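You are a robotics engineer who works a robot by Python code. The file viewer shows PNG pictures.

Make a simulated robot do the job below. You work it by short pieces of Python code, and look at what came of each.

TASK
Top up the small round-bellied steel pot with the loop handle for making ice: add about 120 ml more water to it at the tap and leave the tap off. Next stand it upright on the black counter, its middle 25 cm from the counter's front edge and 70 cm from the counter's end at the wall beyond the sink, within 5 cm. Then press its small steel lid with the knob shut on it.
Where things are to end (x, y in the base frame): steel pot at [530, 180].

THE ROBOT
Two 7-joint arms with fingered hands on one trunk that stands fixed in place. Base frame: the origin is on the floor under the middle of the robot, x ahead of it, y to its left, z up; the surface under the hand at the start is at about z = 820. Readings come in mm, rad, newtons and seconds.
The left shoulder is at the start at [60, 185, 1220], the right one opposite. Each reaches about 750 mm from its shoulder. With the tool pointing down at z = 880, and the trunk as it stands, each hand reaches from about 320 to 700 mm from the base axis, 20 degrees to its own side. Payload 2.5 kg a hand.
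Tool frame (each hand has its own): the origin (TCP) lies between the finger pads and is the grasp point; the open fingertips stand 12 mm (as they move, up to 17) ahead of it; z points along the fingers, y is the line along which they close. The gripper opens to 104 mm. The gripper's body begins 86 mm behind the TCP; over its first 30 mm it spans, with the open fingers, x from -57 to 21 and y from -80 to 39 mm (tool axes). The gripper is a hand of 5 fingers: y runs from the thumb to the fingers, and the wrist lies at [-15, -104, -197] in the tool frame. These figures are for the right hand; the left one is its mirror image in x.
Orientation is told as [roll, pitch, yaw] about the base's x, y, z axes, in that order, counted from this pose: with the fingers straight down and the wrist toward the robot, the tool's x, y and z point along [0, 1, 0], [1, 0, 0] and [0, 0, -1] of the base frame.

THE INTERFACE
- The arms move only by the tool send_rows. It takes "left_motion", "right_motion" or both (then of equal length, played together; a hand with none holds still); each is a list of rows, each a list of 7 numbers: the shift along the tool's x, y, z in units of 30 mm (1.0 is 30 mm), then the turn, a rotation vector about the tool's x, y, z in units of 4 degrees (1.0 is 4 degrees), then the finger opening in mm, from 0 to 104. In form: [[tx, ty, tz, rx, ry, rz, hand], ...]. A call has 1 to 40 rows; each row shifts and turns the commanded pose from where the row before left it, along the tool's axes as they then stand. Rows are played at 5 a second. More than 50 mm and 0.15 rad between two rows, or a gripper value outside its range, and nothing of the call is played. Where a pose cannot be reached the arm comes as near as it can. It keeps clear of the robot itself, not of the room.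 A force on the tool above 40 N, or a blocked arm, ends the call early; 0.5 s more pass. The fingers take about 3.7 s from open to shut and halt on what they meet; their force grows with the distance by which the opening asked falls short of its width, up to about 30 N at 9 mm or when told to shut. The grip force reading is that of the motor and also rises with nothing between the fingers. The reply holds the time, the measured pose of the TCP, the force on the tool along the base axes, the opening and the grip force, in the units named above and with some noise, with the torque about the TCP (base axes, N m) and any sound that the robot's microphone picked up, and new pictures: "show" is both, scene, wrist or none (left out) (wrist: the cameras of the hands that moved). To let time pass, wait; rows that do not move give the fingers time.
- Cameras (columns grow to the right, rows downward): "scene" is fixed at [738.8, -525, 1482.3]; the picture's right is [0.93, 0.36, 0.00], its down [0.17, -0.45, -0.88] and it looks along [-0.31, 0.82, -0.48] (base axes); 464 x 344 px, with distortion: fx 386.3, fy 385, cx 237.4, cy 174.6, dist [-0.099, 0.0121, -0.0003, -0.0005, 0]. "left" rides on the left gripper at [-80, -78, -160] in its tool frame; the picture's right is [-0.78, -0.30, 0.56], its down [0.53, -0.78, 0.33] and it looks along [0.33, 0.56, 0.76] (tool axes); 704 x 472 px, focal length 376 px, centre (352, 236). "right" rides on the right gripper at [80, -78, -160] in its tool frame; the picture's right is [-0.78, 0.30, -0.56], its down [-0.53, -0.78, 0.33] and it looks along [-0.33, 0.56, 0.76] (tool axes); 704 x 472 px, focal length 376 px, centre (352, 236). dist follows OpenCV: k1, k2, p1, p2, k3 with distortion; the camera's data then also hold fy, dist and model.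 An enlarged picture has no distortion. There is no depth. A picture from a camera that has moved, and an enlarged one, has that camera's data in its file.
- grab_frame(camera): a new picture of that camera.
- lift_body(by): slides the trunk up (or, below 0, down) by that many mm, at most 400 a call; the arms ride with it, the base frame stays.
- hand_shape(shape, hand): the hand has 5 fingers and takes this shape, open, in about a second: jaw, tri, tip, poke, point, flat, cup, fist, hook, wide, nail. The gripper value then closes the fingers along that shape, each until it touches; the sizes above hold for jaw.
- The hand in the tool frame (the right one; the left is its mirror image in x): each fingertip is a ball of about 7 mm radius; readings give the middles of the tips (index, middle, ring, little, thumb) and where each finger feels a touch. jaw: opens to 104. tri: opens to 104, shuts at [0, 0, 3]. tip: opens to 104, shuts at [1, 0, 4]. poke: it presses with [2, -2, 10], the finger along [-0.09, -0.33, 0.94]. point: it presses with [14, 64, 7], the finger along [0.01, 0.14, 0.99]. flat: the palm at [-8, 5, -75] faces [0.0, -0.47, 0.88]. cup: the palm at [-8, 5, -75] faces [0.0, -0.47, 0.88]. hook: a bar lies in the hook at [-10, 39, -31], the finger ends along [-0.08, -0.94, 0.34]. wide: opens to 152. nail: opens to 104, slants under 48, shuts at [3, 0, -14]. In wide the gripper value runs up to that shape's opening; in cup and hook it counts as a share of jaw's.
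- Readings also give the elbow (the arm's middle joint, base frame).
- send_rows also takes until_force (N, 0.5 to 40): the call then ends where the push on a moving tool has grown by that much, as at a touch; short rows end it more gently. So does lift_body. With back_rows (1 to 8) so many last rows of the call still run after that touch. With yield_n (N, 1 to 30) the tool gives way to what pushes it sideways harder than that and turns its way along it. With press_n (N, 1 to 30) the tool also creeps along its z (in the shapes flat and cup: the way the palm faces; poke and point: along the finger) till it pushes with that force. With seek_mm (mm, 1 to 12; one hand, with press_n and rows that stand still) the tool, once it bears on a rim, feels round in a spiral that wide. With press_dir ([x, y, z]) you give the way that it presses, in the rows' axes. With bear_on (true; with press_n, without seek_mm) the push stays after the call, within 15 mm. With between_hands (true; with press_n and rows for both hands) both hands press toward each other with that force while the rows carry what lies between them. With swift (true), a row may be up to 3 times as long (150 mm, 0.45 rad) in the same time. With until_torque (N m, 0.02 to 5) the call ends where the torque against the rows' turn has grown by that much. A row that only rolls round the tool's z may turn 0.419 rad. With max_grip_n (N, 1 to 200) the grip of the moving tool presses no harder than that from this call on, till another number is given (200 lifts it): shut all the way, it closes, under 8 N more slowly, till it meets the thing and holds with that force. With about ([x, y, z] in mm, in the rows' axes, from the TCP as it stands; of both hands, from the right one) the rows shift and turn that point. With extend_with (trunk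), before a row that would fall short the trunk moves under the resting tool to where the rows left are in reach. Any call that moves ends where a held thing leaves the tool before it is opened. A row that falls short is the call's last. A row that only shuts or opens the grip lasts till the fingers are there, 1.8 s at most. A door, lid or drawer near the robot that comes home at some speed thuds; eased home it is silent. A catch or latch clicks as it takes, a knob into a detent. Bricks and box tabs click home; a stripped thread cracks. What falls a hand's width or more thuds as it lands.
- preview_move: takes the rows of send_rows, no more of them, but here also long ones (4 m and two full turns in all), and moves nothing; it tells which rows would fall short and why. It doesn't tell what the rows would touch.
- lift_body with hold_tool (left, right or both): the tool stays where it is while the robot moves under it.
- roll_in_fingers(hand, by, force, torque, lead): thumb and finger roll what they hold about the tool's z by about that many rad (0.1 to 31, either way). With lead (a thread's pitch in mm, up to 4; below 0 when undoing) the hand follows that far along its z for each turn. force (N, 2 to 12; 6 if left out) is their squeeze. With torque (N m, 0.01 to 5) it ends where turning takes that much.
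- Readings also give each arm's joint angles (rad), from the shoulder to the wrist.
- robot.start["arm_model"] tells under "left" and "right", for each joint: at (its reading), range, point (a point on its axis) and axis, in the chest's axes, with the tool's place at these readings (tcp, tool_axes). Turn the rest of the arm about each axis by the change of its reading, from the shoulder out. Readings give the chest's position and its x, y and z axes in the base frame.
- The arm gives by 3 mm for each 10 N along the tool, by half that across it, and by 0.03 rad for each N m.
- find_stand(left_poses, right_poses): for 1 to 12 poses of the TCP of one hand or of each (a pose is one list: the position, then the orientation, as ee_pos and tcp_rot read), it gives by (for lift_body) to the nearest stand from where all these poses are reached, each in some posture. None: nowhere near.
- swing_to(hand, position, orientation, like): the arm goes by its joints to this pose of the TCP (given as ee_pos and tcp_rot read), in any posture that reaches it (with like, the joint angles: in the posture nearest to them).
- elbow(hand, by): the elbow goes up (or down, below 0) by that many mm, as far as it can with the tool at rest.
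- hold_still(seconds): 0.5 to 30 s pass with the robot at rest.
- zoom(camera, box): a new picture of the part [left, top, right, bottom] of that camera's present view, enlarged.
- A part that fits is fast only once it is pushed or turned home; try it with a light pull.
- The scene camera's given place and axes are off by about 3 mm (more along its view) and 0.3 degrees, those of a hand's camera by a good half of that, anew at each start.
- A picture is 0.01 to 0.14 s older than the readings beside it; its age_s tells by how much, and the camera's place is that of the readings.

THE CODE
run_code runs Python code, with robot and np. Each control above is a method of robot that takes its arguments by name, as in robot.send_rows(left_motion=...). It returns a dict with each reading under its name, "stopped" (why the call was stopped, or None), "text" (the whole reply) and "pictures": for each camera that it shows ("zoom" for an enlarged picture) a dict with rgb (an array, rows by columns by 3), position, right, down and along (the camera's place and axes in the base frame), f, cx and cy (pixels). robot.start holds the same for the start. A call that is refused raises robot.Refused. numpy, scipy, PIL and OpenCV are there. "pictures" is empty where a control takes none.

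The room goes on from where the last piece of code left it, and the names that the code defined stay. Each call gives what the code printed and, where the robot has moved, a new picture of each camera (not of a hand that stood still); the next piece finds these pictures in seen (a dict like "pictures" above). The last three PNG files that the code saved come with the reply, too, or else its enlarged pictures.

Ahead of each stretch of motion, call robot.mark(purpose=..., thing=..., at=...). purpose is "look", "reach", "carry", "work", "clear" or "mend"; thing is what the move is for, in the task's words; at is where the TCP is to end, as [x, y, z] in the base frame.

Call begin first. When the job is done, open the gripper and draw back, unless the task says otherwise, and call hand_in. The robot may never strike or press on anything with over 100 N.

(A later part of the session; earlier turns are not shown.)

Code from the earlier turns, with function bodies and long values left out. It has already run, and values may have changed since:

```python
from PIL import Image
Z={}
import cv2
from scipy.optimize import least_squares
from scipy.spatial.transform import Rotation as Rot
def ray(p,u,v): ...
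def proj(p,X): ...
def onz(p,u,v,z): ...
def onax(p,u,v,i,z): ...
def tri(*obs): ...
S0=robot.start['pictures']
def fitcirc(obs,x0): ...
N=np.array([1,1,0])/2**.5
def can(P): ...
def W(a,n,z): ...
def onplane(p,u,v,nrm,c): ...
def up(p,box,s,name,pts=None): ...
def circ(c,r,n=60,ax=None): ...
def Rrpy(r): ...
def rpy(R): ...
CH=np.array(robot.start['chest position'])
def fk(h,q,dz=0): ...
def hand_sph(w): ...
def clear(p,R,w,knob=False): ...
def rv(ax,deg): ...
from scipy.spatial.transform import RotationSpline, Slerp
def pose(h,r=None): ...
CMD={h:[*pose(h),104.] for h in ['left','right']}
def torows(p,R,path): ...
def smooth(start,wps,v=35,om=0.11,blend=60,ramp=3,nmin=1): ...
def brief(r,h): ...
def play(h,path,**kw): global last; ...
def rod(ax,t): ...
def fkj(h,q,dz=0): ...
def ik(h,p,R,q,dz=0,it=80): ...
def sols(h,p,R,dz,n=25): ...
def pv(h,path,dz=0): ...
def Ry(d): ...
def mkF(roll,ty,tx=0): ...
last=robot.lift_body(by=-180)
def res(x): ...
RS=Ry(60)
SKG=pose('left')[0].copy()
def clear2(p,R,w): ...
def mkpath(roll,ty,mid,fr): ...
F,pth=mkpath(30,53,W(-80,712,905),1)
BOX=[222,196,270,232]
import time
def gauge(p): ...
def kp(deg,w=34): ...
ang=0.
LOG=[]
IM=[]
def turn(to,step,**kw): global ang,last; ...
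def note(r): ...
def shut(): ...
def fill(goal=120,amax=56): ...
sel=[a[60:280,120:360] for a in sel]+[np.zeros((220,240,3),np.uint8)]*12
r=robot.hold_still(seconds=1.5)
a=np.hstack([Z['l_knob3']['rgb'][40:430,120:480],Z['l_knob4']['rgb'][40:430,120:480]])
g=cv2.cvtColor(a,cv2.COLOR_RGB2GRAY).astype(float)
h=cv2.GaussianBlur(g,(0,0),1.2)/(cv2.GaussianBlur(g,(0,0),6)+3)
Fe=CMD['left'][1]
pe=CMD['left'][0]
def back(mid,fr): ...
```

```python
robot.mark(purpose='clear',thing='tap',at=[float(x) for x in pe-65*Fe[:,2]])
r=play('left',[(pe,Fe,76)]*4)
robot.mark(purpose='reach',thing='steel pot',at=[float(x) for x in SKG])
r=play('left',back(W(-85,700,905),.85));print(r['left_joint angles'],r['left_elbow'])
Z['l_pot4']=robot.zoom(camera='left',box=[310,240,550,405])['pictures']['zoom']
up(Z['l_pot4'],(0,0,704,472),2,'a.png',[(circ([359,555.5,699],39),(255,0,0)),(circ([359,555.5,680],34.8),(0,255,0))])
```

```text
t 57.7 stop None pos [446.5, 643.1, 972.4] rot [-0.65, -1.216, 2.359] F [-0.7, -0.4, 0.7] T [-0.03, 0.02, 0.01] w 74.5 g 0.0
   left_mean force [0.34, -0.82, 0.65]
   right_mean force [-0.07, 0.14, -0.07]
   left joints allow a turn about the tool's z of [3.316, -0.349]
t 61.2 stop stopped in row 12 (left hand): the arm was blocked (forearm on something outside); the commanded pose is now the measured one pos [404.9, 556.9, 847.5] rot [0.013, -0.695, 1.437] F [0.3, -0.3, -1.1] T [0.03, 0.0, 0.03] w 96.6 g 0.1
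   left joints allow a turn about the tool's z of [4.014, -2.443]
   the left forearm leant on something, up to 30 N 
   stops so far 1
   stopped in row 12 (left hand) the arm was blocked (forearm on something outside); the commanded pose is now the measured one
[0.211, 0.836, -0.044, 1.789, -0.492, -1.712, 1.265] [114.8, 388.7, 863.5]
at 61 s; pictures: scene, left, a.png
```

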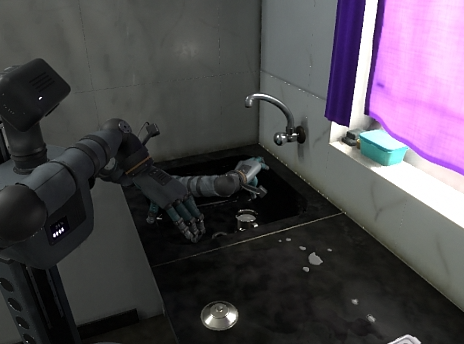

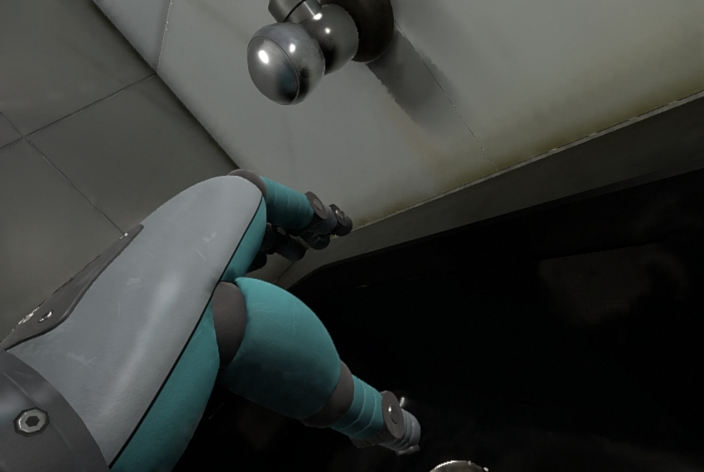

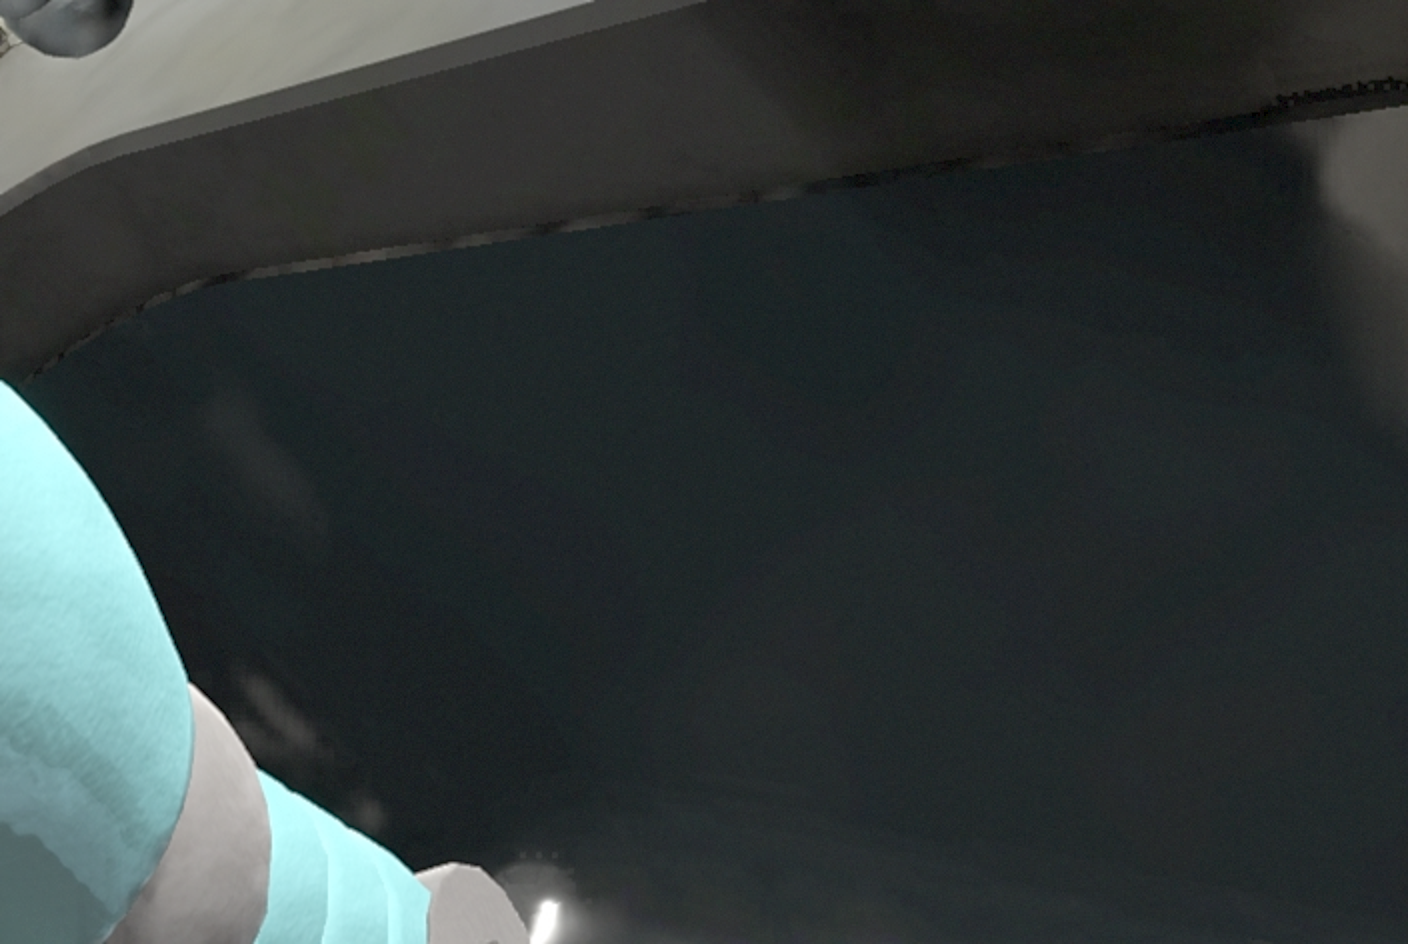

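```python
robot.mark(purpose='mend',thing='steel pot',at=[float(x) for x in pose('left')[0]])
last=r=robot.elbow(hand='left',by=120);brief(r,'left');print(r['left_joint angles'],r['left_elbow'],r['chest position'])
CMD['left']=[*pose('left'),100]
def track(h,path,q=None):
    q=np.array(last[h+'_joint angles'] if q is None else q);dz=last['chest position'][2]-CH[2];E=[]
    for p,R,w in path:
        q,e,P=ik(h,p,R,q,dz);E.append(P[3])
    return np.array(E),q
print('check',track('left',back(W(-85,700,905),.85)[:11],[0.906,0.74,-0.389,0.923,-1.018,-1.62,1.691])[0][:,2].round())
pth=smooth(CMD['left'],[(SKG+[0,0,65],RS,104)],v=30,om=.11)
rest=smooth(pth[-1],[(SKG,RS,60),(SKG+[0,0,100],RS,60),(W(-80,620,870),Ry(50),60),(W(0,590,918),Ry(38),60),(W(130,545,918),Ry(15),60),(np.array([533,175,918]),Ry(-8),60),(np.array([533,175,883]),Ry(-8),60)],blend=0)
print(track('left',pth+rest)[0][:,2].round());pv('left',pth+rest)
```

```text
t 63.0 stop None pos [404.7, 557.2, 847.4] rot [0.009, -0.695, 1.436] F [0.6, -0.4, 0.2] T [-0.01, 0.03, 0.01] w 96.6 g 0.1
   stops so far 1
[0.759, 1.307, -1.004, 1.789, 0.052, -1.838, 1.817] [127.9, 439.3, 980.6] [3.4, 3.4, 1039.5]
check [922. 917. 910. 897. 884. 875. 872. 871. 871. 873. 876.]
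[ 985.  993. 1004. 1016. 1027. 1036. 1044. 1048. 1050. 1050. 1046. 1035.
 1018. 1036. 1052. 1064. 1070. 1073. 1072. 1062. 1047. 1028. 1013. 1000.
  991.  985.  981.  978.  978.  978.  966.  962.]
every row is in reach
at 63 s; pictures: scene
```

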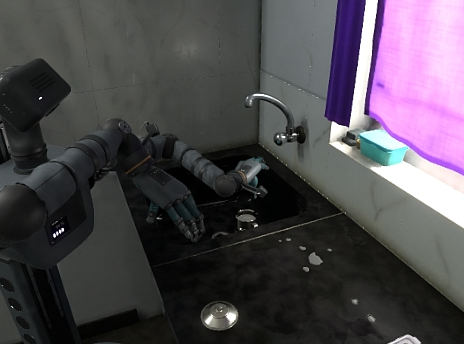

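```python
robot.mark(purpose='reach',thing='steel pot',at=[float(x) for x in SKG])
r=play('left',pth);print(r['left_joint angles'],r['left_elbow'])
Z['l_pot4']=robot.zoom(camera='left',box=[310,240,550,405])['pictures']['zoom']
up(Z['l_pot4'],(0,0,704,472),2,'a.png',[(circ([359,555.5,699],39),(255,0,0)),(circ([359,555.5,680],34.8),(0,255,0))])
```

```text
t 65.3 stop None pos [359.0, 552.5, 743.4] rot [0.0, 0.003, 1.047] F [-0.4, -0.2, 0.8] T [0.01, 0.02, 0.0] w 102.6 g 0.0
   left joints allow a turn about the tool's z of [0.524, -1.745]
   stops so far 1
[0.588, 1.684, -1.042, 1.7, 0.878, -0.916, 1.484] [61.7, 454.0, 1054.5]
at 65 s; pictures: scene, left, a.png
```

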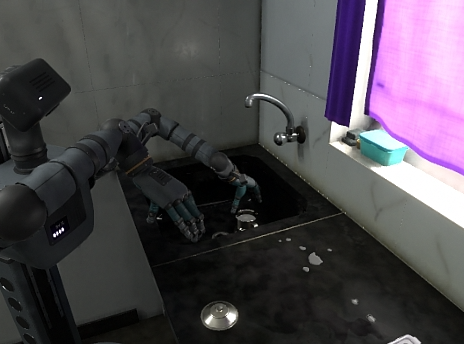

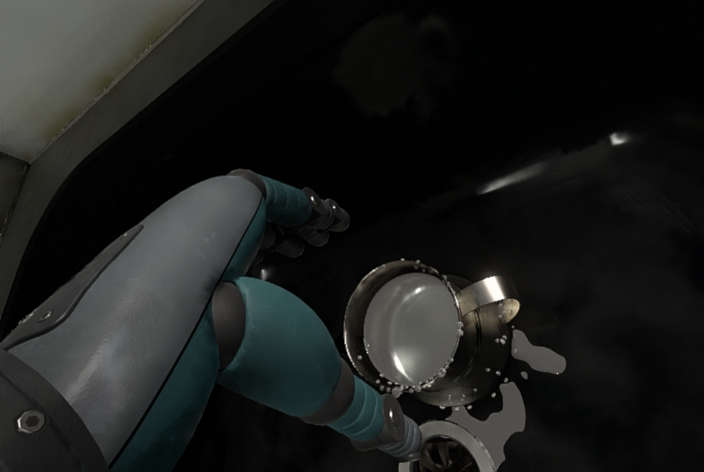

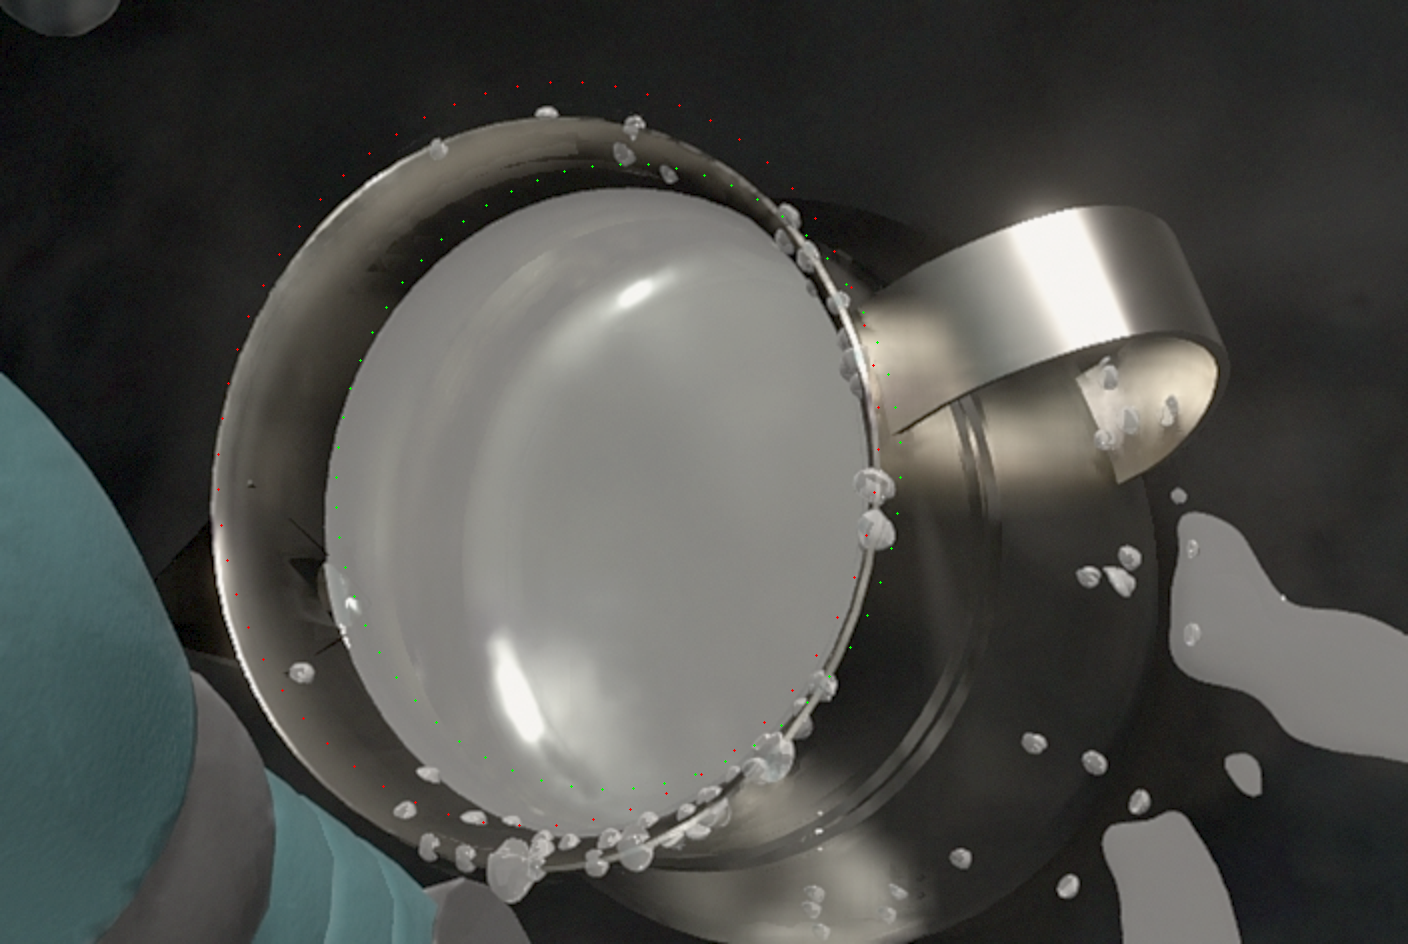

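```python
p=Z['l_pot4']
rp=[(u/2,v/2) for u,v in [(211,510),(228,380),(280,275),(370,178),(560,116),(700,152),(825,275),(879,440),(855,620),(740,790),(360,832),(270,730),(228,630)]]
s=least_squares(lambda x:[np.hypot(*(onz(p,u,v,x[2])[:2]-x[:2]))-39.4 for u,v in rp],[360,555,699]);print('rim',s.x,np.std(s.fun));c=s.x
wp=[(u/2,v/2) for u,v in [(325,520),(345,405),(400,305),(490,225),(620,187),(380,715),(440,785)]]
s2=least_squares(lambda x:[np.hypot(*(onz(p,u,v,x[0])[:2]-c[:2]))-x[1] for u,v in wp],[680,35]);print('water depth,r',c[2]-s2.x[0],s2.x[1])
off=CMD['left'][0]-pose('left')[0]
G2=np.array([c[0],c[1],c[2]-21])-RS@[3,1,0]+off;print(G2,SKG)
if np.linalg.norm(G2-SKG)<9:
    r=play('left',smooth(CMD['left'],[(G2+[0,0,35],RS,104),(G2,RS,96)],v=20,ramp=2,blend=15))
    r=play('left',[(G2,RS,57)]*4,max_grip_n=26);print(r['left_fingertips'],r['left_elbow'])
```

```text
rim [355.131 553.312 699.041] 0.28127725146712323
water depth,r 20.709257476796324 36.599448185143466
[357.829 552.746 677.541] [359.6 554.3 677.9]
t 66.7 stop None pos [357.5, 552.2, 677.3] rot [0.0, 0.001, 1.047] F [-0.4, 0.4, 1.0] T [-0.04, 0.02, 0.0] w 96.3 g 0.0
   left_touch [[-6.0, 41.4, -23.5], None, None, None, [-2.8, -35.9, -22.8]]
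   left joints allow a turn about the tool's z of [0.524, -1.571]
   stops so far 1
t 68.7 stop None pos [358.5, 552.5, 677.0] rot [0.003, -0.008, 1.047] F [1.0, 0.0, 0.5] T [0.22, -0.12, -0.02] w 84.3 g 26.1
   left_mean force [0.21, 0.03, 0.6]
   left_touch [[-7.2, 40.6, -22.1], [10.5, 37.5, 3.9], None, None, [-1.0, -36.3, -23.0]]
   right_mean force [0.08, 0.18, -0.13]
   left joints allow a turn about the tool's z of [0.524, -1.571]
   stops so far 1
[[-7.4, 51.0, 5.1], [10.9, 40.5, 3.8], [28.0, 45.1, -0.1], [42.7, 46.6, -14.4], [-0.7, -40.0, 5.3]] [79.6, 454.4, 1020.1]
at 69 s; pictures: scene, left
```

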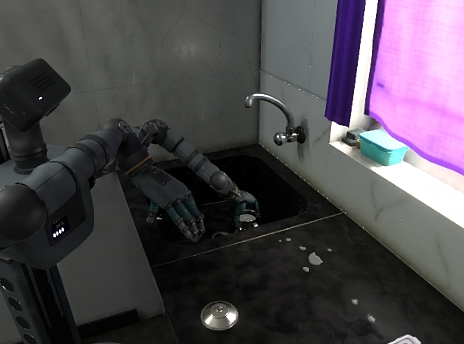

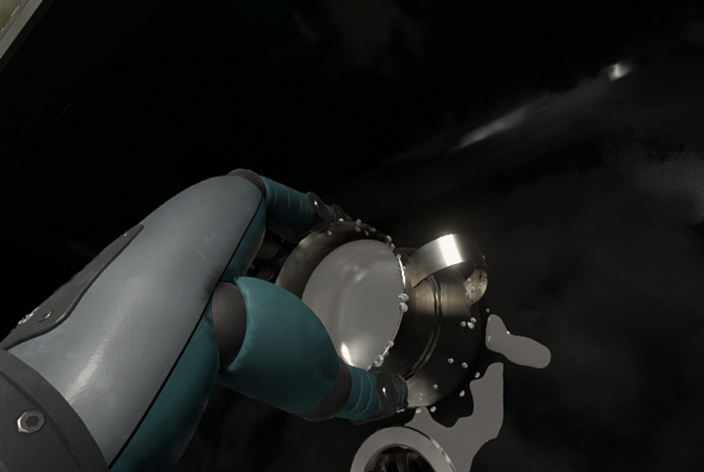

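```python
Z['l_pot5']=robot.zoom(camera='left',box=[200,180,560,420])['pictures']['zoom']
Z['s_in1']=robot.zoom(camera='scene',box=[214,186,278,234])['pictures']['zoom']
up(Z['l_pot5'],(0,0,704,472),2,'a.png');up(Z['s_in1'],(0,0,464,348),2,'b.png')
print(r['text'])
```

```text
time: 68.7
left_ee_pos: [358.5, 552.5, 677.0]
left_tcp_rot: [0.003, -0.008, 1.047]
left_ft_force: [1.0, 0.0, 0.5]
left_mean force: [0.21, 0.03, 0.6]
left_ft_torque: [0.22, -0.12, -0.02]
left_width: 84.3
left_grasp_force: 26.1
left_shape: jaw
left_fingertips: [[-7.4, 51.0, 5.1], [10.9, 40.5, 3.8], [28.0, 45.1, -0.1], [42.7, 46.6, -14.4], [-0.7, -40.0, 5.3]]
left_touch: [[-7.2, 40.6, -22.1], [10.5, 37.5, 3.9], -, -, [-1.0, -36.3, -23.0]]
left_joint angles: [0.51, 1.546, -1.115, 1.581, 0.702, -0.817, 1.632]
left_elbow: [79.6, 454.4, 1020.1]
right_ee_pos: [379.9, 44.3, 1006.2]
right_tcp_rot: [-0.002, 0.002, 0.0]
right_ft_force: [-0.2, 1.4, 0.4]
right_mean force: [0.08, 0.18, -0.13]
right_ft_torque: [0.0, -0.03, -0.03]
right_width: 103.9
right_grasp_force: 0.1
right_shape: jaw
right_fingertips: [[5.6, 58.3, 3.7], [-11.2, 58.2, 3.8], [-28.5, 58.7, -0.1], [-42.5, 57.2, -19.0], [0.2, -59.3, 2.3]]
right_joint angles: [2.14, 0.234, -1.477, 1.878, -1.62, 1.667, -1.503]
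right_elbow: [282.5, -227.4, 1186.8]
left joints allow a turn about the tool's z of: [0.524, -1.571]
trunk travel left (down, up): [-594.0, 256.0]
chest position: [3.3, 2.4, 1040.1]
chest axes: [[1.0, 0.0, -0.003], [0.0, 1.0, -0.0024], [0.003, 0.0024, 1.0]]
stops so far: 1
at 69 s; pictures: a.png, b.png
```

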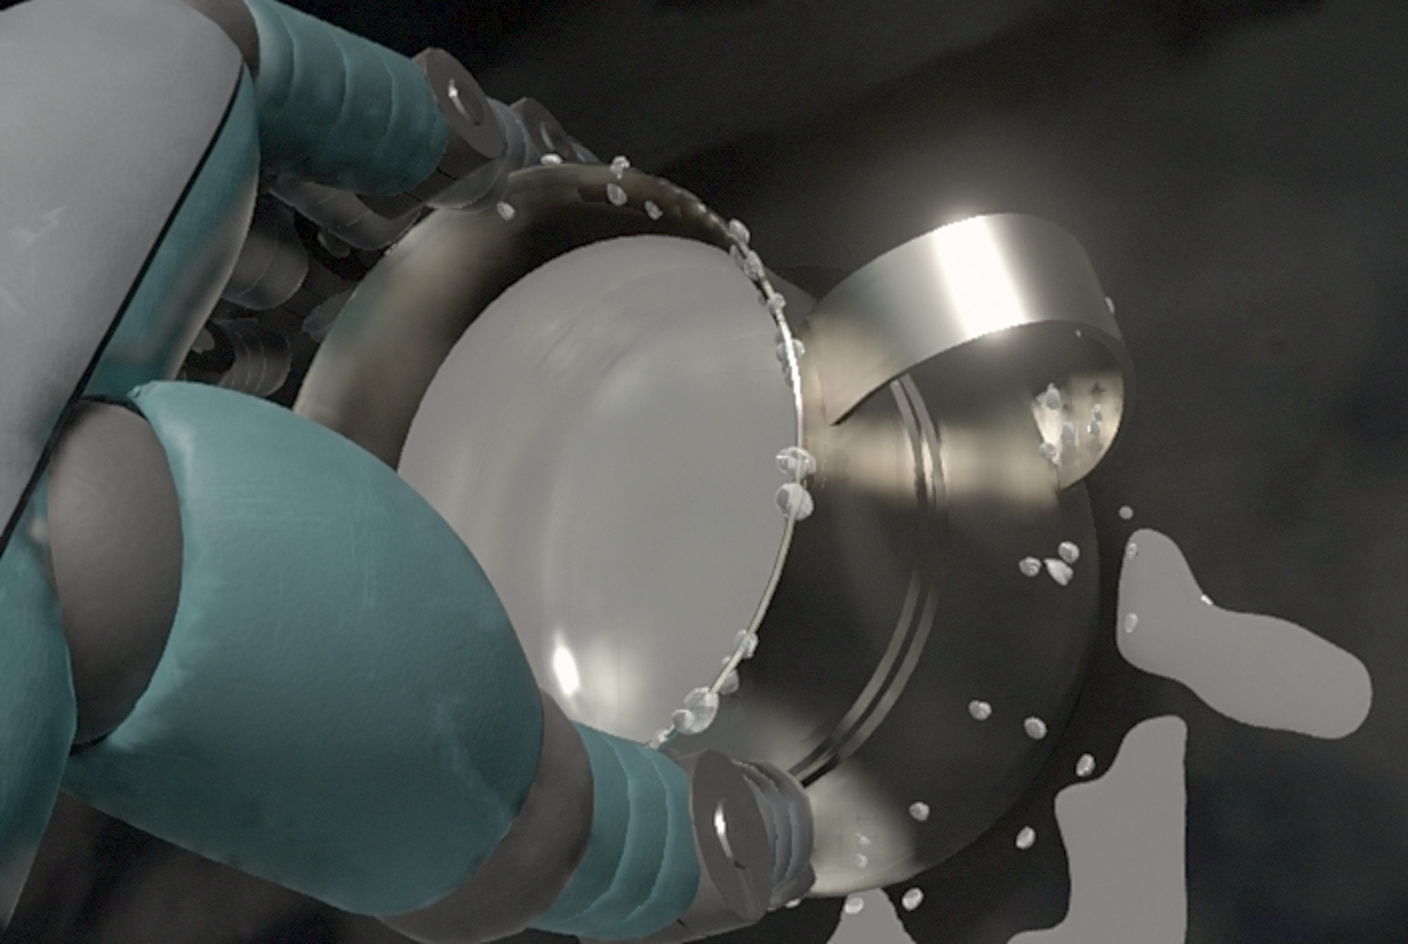

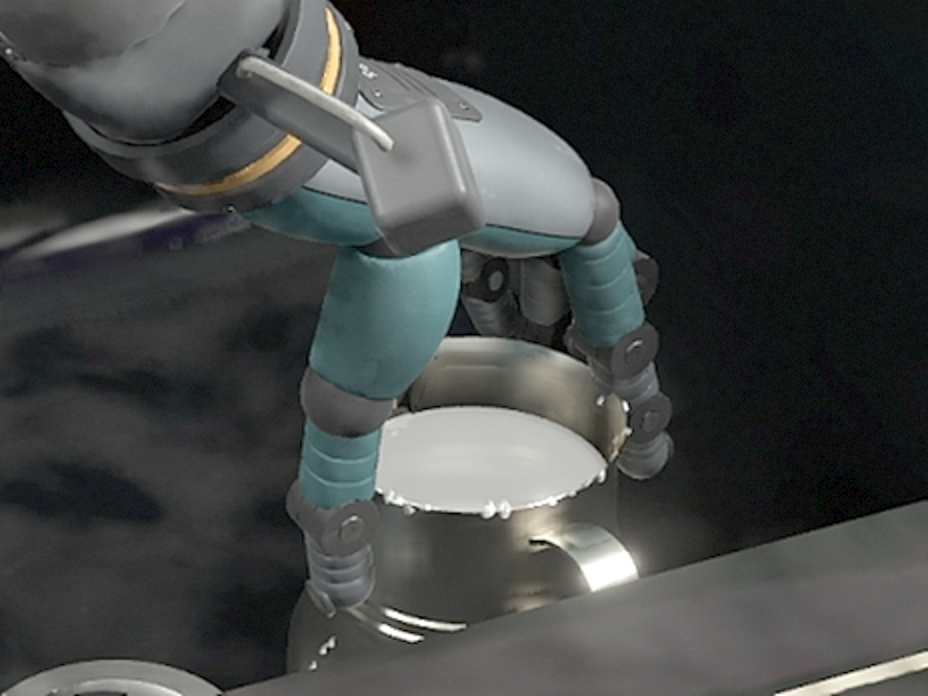

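```python
G3=G2+[0,0,4.5]+RS@[0,0.7,0]
robot.mark(purpose='mend',thing='steel pot',at=[float(x) for x in G3])
r=play('left',[(G2,RS,95),(G2,RS,95),(G3,RS,95)])
r=play('left',[(G3,RS,57)]*5,max_grip_n=24);print(r['left_fingertips'])
```

```text
t 70.4 stop None pos [355.7, 552.8, 681.5] rot [0.003, 0.0, 1.046] F [-1.3, -0.9, -0.2] T [0.1, -0.03, -0.03] w 91.1 g 0.1
   left_touch [[-6.5, 41.3, -17.9], None, None, None, [-2.2, -36.3, -17.6]]
   left joints allow a turn about the tool's z of [0.524, -1.571]
   stops so far 1
t 72.0 stop None pos [357.1, 554.0, 683.3] rot [-0.002, -0.007, 1.047] F [1.0, 1.9, 2.4] T [0.17, -0.11, 0.0] w 85.4 g 23.8
   left_mean force [0.46, 0.11, 1.54]
   left_touch [[-6.9, 37.5, -16.0], [10.7, 34.9, 3.7], None, None, [-1.3, -38.7, -16.2]]
   right_mean force [-0.02, -0.06, 0.04]
   left joints allow a turn about the tool's z of [0.524, -1.571]
   stops so far 1
[[-7.2, 49.5, 5.8], [10.6, 39.1, 4.1], [28.2, 44.5, 0.3], [42.3, 46.6, -14.3], [0.2, -42.8, 4.5]]
at 72 s; pictures: scene, left
```

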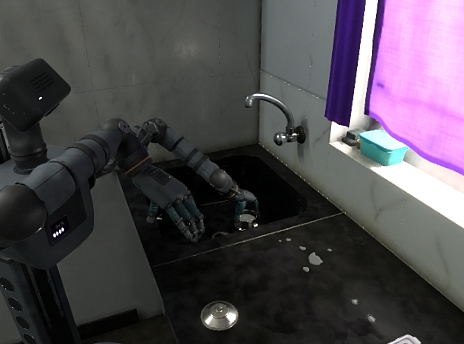

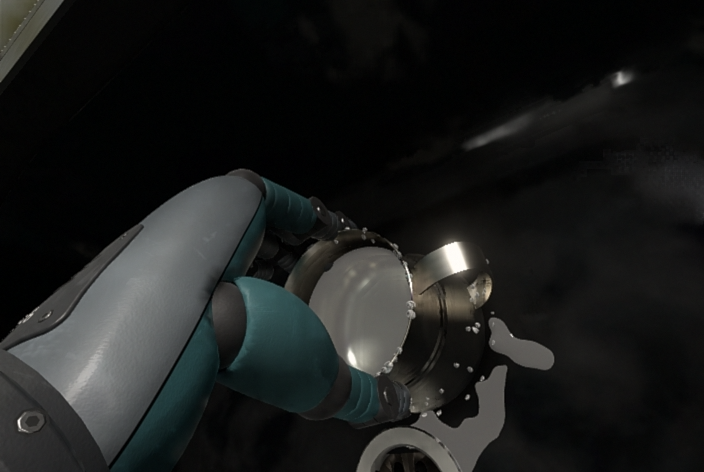

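```python
robot.mark(purpose='carry',thing='steel pot',at=[533,175,889])
r=play('left',smooth(CMD['left'],[(G3+[0,0,18],RS,57)],v=5,ramp=2));print(r['left_fingertips'])
r=robot.hold_still(seconds=2);brief(r,'left');print(r['left_fingertips']);last=r
Z['l_pot6']=robot.zoom(camera='left',box=[230,210,530,410])['pictures']['zoom']
Z['s_in2']=robot.zoom(camera='scene',box=[214,182,278,230])['pictures']['zoom']
up(Z['l_pot6'],(0,0,704,472),2,'a.png');up(Z['s_in2'],(0,0,464,348),2,'b.png')
```

```text
t 73.5 stop None pos [357.2, 551.6, 698.0] rot [0.002, 0.0, 1.048] F [-0.1, -0.5, -3.7] T [0.05, 0.01, -0.03] w 86.6 g 23.9
   left_touch [[-6.7, 39.6, -4.3], [9.9, 34.8, 2.0], None, None, [0.0, -36.7, -4.2]]
   left joints allow a turn about the tool's z of [0.524, -1.745]
   stops so far 1
[[-5.8, 46.8, 6.0], [11.1, 39.4, 4.3], [28.2, 44.5, 0.3], [42.3, 46.6, -14.3], [0.6, -42.6, 4.8]]
t 75.5 stop None pos [357.4, 551.8, 698.1] rot [0.0, 0.0, 1.048] F [0.1, 0.7, -5.1] T [0.0, -0.06, 0.0] w 86.3 g 24.3
   left_mean force [0.21, 0.07, -4.51]
   left_touch [[-6.3, 38.8, -3.3], [11.3, 36.2, 2.5], None, None, [-1.2, -36.5, -2.5]]
   right_mean force [0.1, 0.11, -0.12]
   stops so far 1
[[-5.8, 46.8, 6.0], [11.8, 39.5, 4.2], [28.2, 44.5, 0.3], [42.3, 46.6, -14.3], [0.6, -42.6, 4.8]]
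at 75 s; pictures: scene, left, a.png, b.png
```

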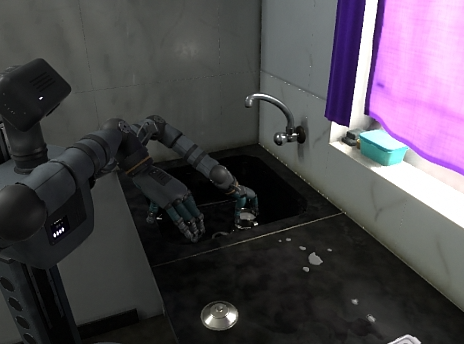

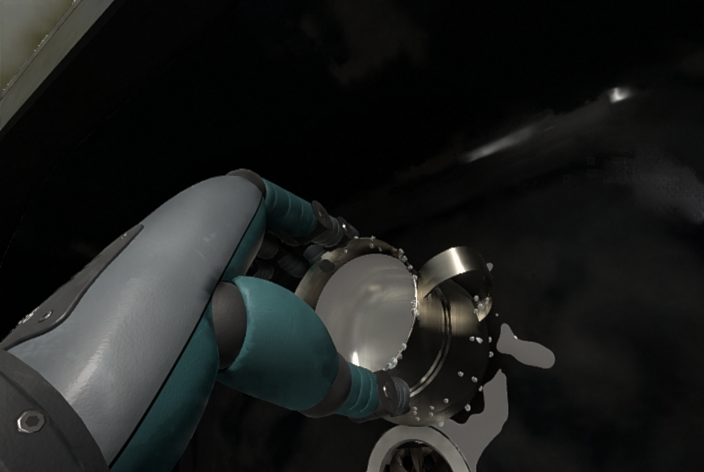

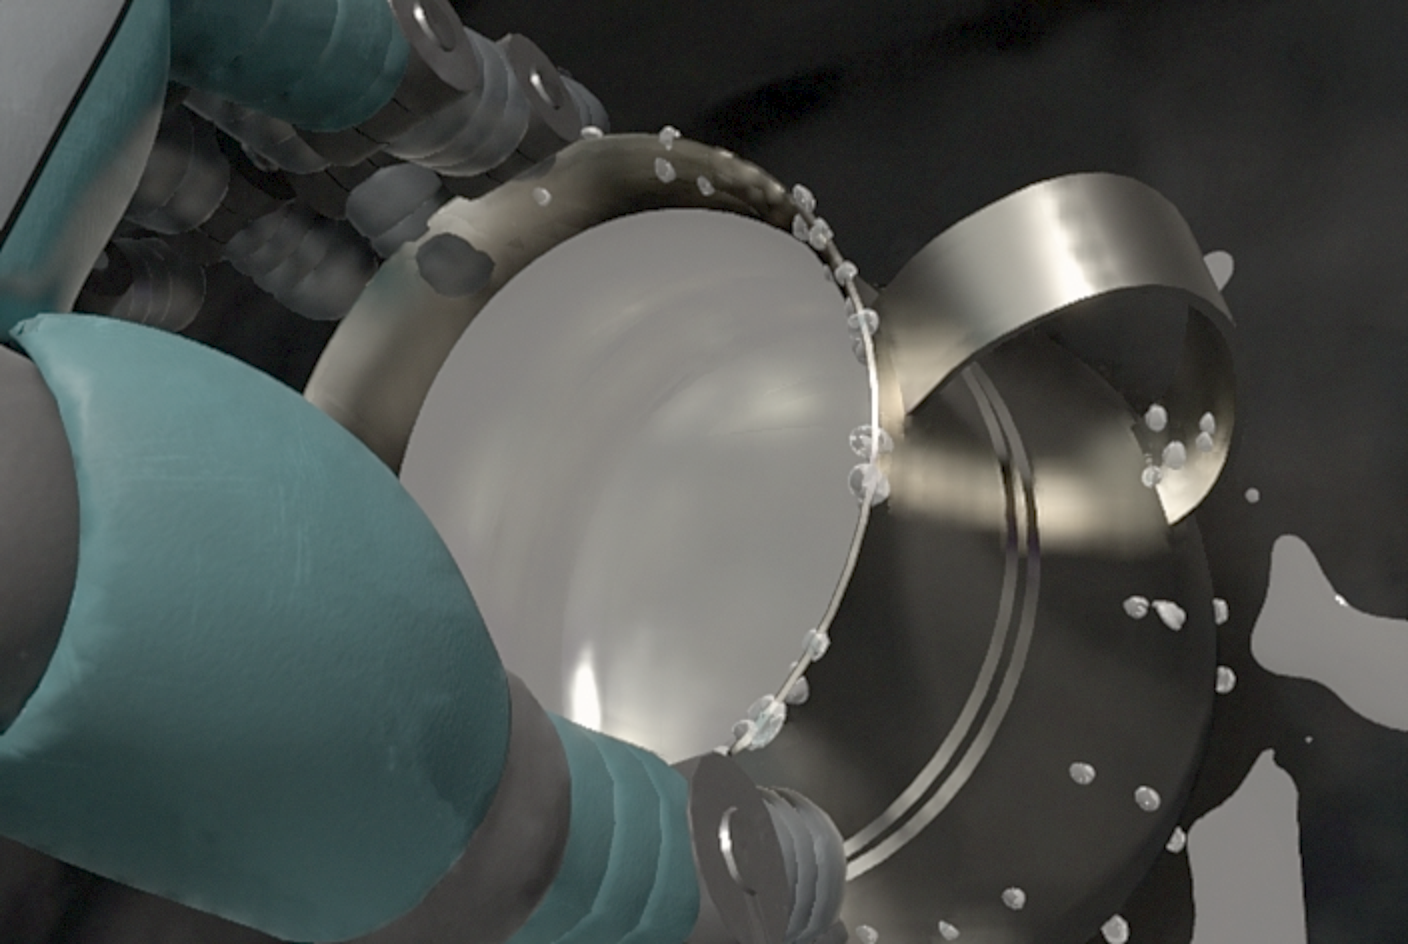

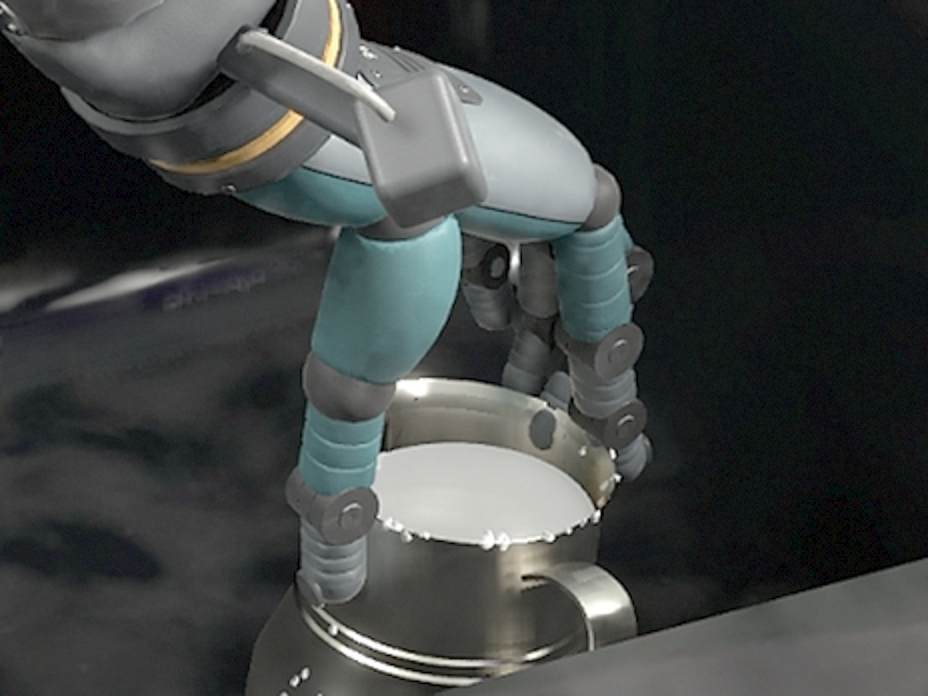

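```python
robot.mark(purpose='mend',thing='steel pot',at=[357,553,682])
p0=CMD['left'][0].copy()
r=play('left',[(p0-[0,0,1.5*i],RS,57) for i in range(1,7)],until_force=3.5)
r=play('left',[(CMD['left'][0],RS,104)]*4);print(r['left_fingertips'])
Z['l_pot7']=robot.zoom(camera='left',box=[270,220,510,385])['pictures']['zoom']
up(Z['l_pot7'],(0,0,704,472),2,'a.png',[(circ(c,39.4),(255,0,0))])
```

```text
t 77.3 stop stopped in row 6 (left hand): the force on the tool changed by as much as was asked; the commanded pose now lies on the row's line, as far along as the tool got pos [358.1, 553.6, 695.0] rot [0.001, -0.005, 1.048] F [-0.5, -0.3, 1.8] T [0.09, 0.0, -0.03] w 86.1 g 24.4
   left_touch [[-4.7, 37.3, -4.6], [10.1, 35.2, 2.3], None, None, [0.0, -37.3, -0.9]]
   left joints allow a turn about the tool's z of [0.524, -1.745]
   stops so far 1
   stopped in row 6 (left hand) the force on the tool changed by as much as was asked; the commanded pose now lies on the row's line, as far along as the tool got
t 78.5 stop None pos [357.8, 552.7, 695.0] rot [0.0, 0.009, 1.048] F [-0.3, 0.2, 0.1] T [0.01, 0.01, 0.03] w 97.1 g 0.0
   left_mean force [-0.36, -0.77, -0.08]
   right_mean force [0.18, 0.25, 0.28]
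   left joints allow a turn about the tool's z of [0.524, -1.745]
   stops so far 1
[[-6.0, 54.2, 4.5], [10.5, 57.8, 4.2], [28.9, 58.0, 1.5], [41.7, 54.7, -17.7], [0.4, -59.6, 0.9]]
at 79 s; pictures: scene, left, a.png
```

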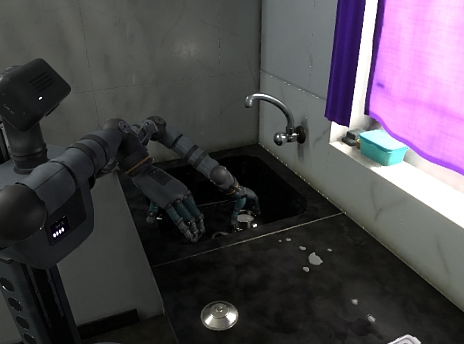

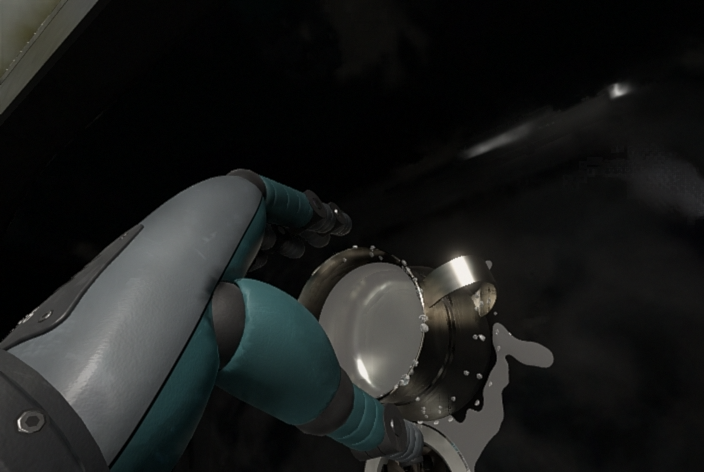

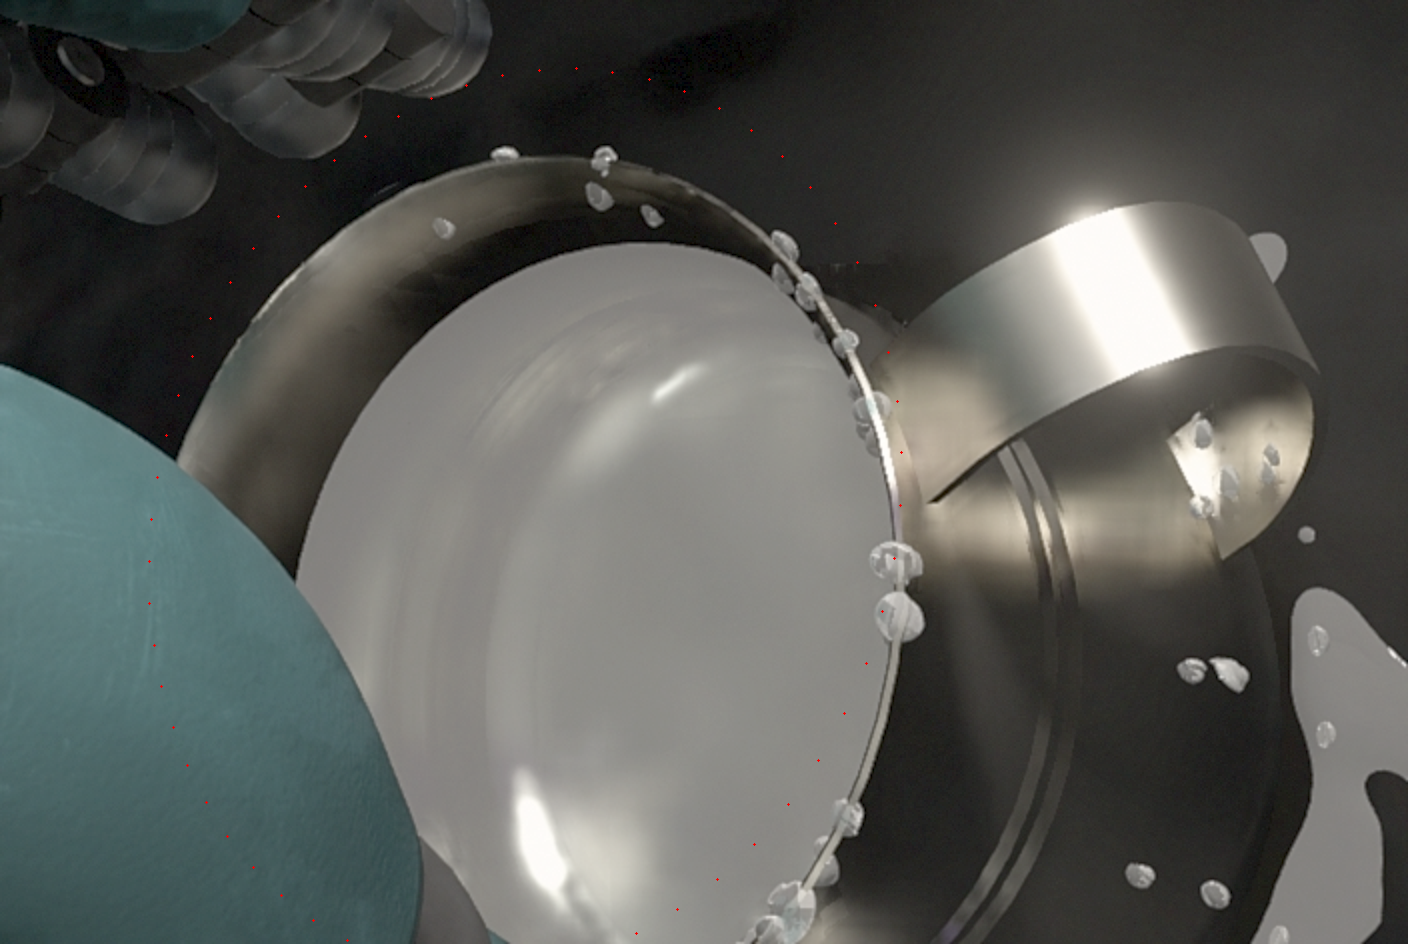

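```python
p=Z['l_pot7']
rp=[(u/2,v/2) for u,v in [(176,460),(230,350),(300,266),(400,192),(555,155),(700,192),(825,305),(890,460),(900,670),(872,770),(828,860)]]
s=least_squares(lambda x:[np.hypot(*(onz(p,u,v,x[2])[:2]-x[:2]))-39.4 for u,v in rp],[360,555,699]);print('rim',s.x,np.std(s.fun));c=s.x
s=least_squares(lambda x:[np.hypot(*(onz(p,u,v,699)[:2]-x[:2]))-x[2] for u,v in rp],[360,555,39]);print('rim',s.x,np.std(s.fun))
last=r=robot.hold_still(seconds=0.5);brief(r,'left');print(r['left_fingertips'])
now=robot.grab_frame(camera='left')['pictures']['left']
a=np.hstack([S0['left']['rgb'][160:472,230:440],now['rgb'][160:472,230:440]])
Image.fromarray(((a/255)**.6*255).astype(np.uint8)).resize((1260,936),Image.BICUBIC).save('a.png')
```

```text
rim [348.155 548.149 699.216] 0.12952230147656643
rim [348.101 548.291  39.453] 0.1297001724445898
t 79.5 stop None pos [357.8, 552.4, 695.1] rot [0.0, 0.009, 1.048] F [-0.2, 0.1, -0.5] T [0.01, -0.03, -0.01] w 98.7 g 0.0
   left_mean force [0.05, -0.07, 0.12]
   right_mean force [-0.11, 0.02, -0.26]
   stops so far 1
[[-5.3, 58.5, 2.9], [11.1, 59.4, 4.1], [28.3, 59.4, 1.4], [41.8, 54.3, -18.0], [0.2, -58.7, 1.8]]
at 79 s; pictures: scene, a.png
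```

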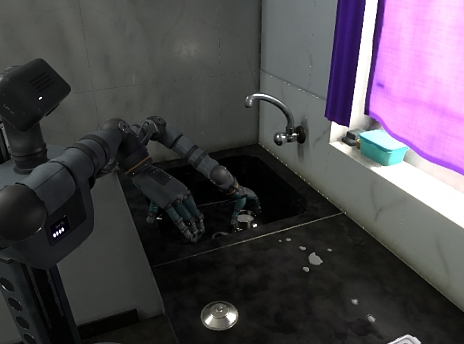

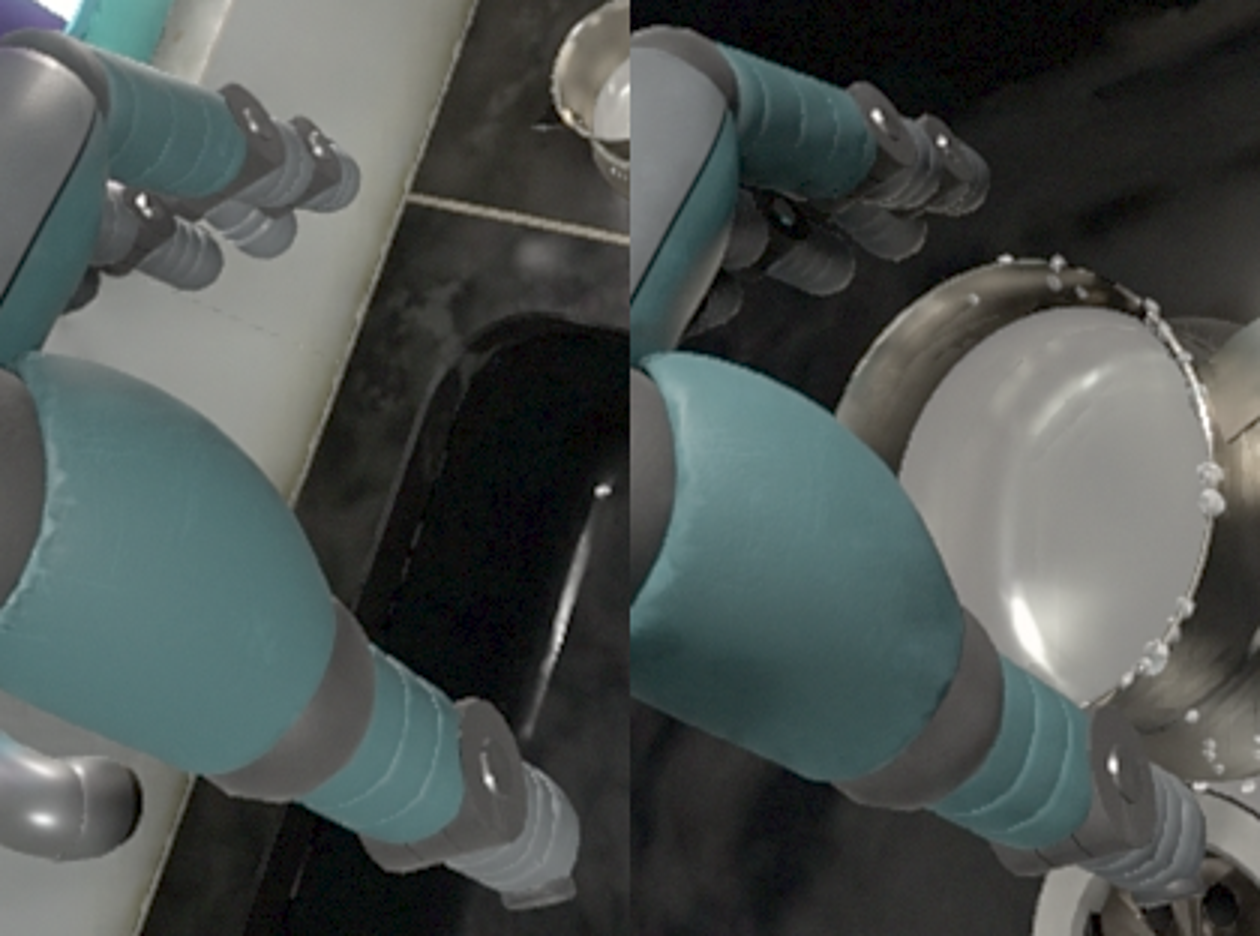

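```python
TC=dict(position=np.array([-80,-78,-160.]),right=np.array([-.778,-.2944,.5549]),down=np.array([.5318,-.7787,.3326]),along=np.array([.3342,.554,.7625]),f=375.8,cx=352,cy=236)
print('PIP',onax(TC,313.3,200.7,0,-20),'DIP',onax(TC,335,209.3,0,-16),'IP',onax(TC,394,416.7,0,-10))
print('grasp1 PIP',onax(TC,311,193,0,-20),'DIP',onax(TC,220+280*300/704,205+25*300/704,0,-16),'IP',onax(TC,392,398,0,-10))
def gap(tilt,depth,xoff,links):
    R=RS@rv([0,1,0],tilt);tcp=np.array([0,0,-depth])-RS@[xoff,0,0]
    ringp=circ([0,0,0],39.2,720);o=[]
    for a,b,ra,rb in links:
        t=np.linspace(0,1,15)[:,None];C=(np.array(a)*(1-t)+np.array(b)*t)@R.T+tcp
        o.append((np.linalg.norm(C[:,None]-ringp,axis=2).min(1)-(ra*(1-t)+rb*t).ravel()).min())
    return np.array([min(o[:2]),min(o[2:])]).round(1)
lk=[([-6,48,4],[-7,49,-14],7,9),([-7,49,-14],[-10,46,-38],9,10),([0,-48,3],[0,-48,-22],8,11),([0,-48,-22],[0,-44,-50],11,11)]
for tilt in (0,20,30,40):
    print(tilt,[gap(tilt,d,xo,lk) for d,xo in ((20,3),(20,6),(16,3))],can(RS@rv([0,1,0],tilt)@[15,-104,-197]))
```

```text
PIP [-20.     30.264 -48.994] DIP [-16.     42.169 -22.245] IP [-10.    -57.588 -22.989]
grasp1 PIP [-20.     35.093 -48.803] DIP [-16.     38.957 -19.951] IP [-10.    -50.768 -19.466]
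0 [array([ 0.9, -1.9]), array([ 1.6, -1.6]), array([ 1.4, -1.4])] [  12.428 -104.339  197.   ]
20 [array([ 2.8, -1. ]), array([ 4. , -0.3]), array([ 2.8, -0.8])] [ 78.384 -86.666 190.25 ]
30 [array([ 4.3, -0.2]), array([5.7, 0.8]), array([ 3.9, -0.2])] [109.513 -78.325 178.107]
40 [array([6.5, 1.1]), array([8. , 2.2]), array([5.4, 0.6])] [138.132 -70.656 160.553]
at 79 s; pictures: none, as the robot has not moved
```

```python
TL=rv([0,1,0],32);RT=RS@TL
G4=np.array([c[0],c[1],c[2]-19])-RS@[4.5,-1.5,0]+(CMD['left'][0]-pose('left')[0])
robot.mark(purpose='mend',thing='steel pot',at=[float(x) for x in G4])
pth=smooth(CMD['left'],[(G4+[0,0,12],RS@rv([0,1,0],16),104),(G4,RT,104)],v=20,om=.1,ramp=2,blend=20)
print(np.array([clear2(*x) for x in pth]).min(0),track('left',pth)[0][:,2].round());pv('left',pth)
r=play('left',pth);print(r['left_elbow'],G4)
if 'left_touch' not in r:
    r=play('left',[(G4,RT,57)]*4,max_grip_n=26);print(r['left_fingertips'])
```

```text
[162.293 133.832 -13.965  29.397] [1024. 1013. 1000.  986.  972.  959.  955.]
every row is in reach
t 81.1 stop None pos [352.6, 546.3, 679.4] rot [0.562, 0.008, 1.048] F [-0.6, 0.1, -1.3] T [0.0, 0.01, 0.06] w 98.7 g 0.0
   left joints allow a turn about the tool's z of [1.745, -1.047]
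   stops so far 1
[145.5, 429.9, 957.0] [353.102 548.398 680.116]
t 83.2 stop None pos [352.4, 546.6, 679.4] rot [0.557, 0.011, 1.047] F [0.3, 1.4, 0.2] T [-0.09, 0.02, -0.03] w 62.0 g 17.3
   left_mean force [-0.38, 0.01, 0.29]
   left_touch [[-6.1, 38.2, 4.5], [9.7, 38.2, 2.5], [26.8, 35.4, -3.9], None, [0.5, -32.8, 3.8]]
   right_mean force [0.06, 0.08, -0.09]
   left joints allow a turn about the tool's z of [1.745, -1.047]
   stops so far 1
[[-5.5, 42.6, 4.8], [11.3, 42.3, 3.8], [27.3, 38.2, 0.8], [42.3, 34.9, -10.0], [0.6, -38.9, 2.9]]
at 83 s; pictures: scene, left
```

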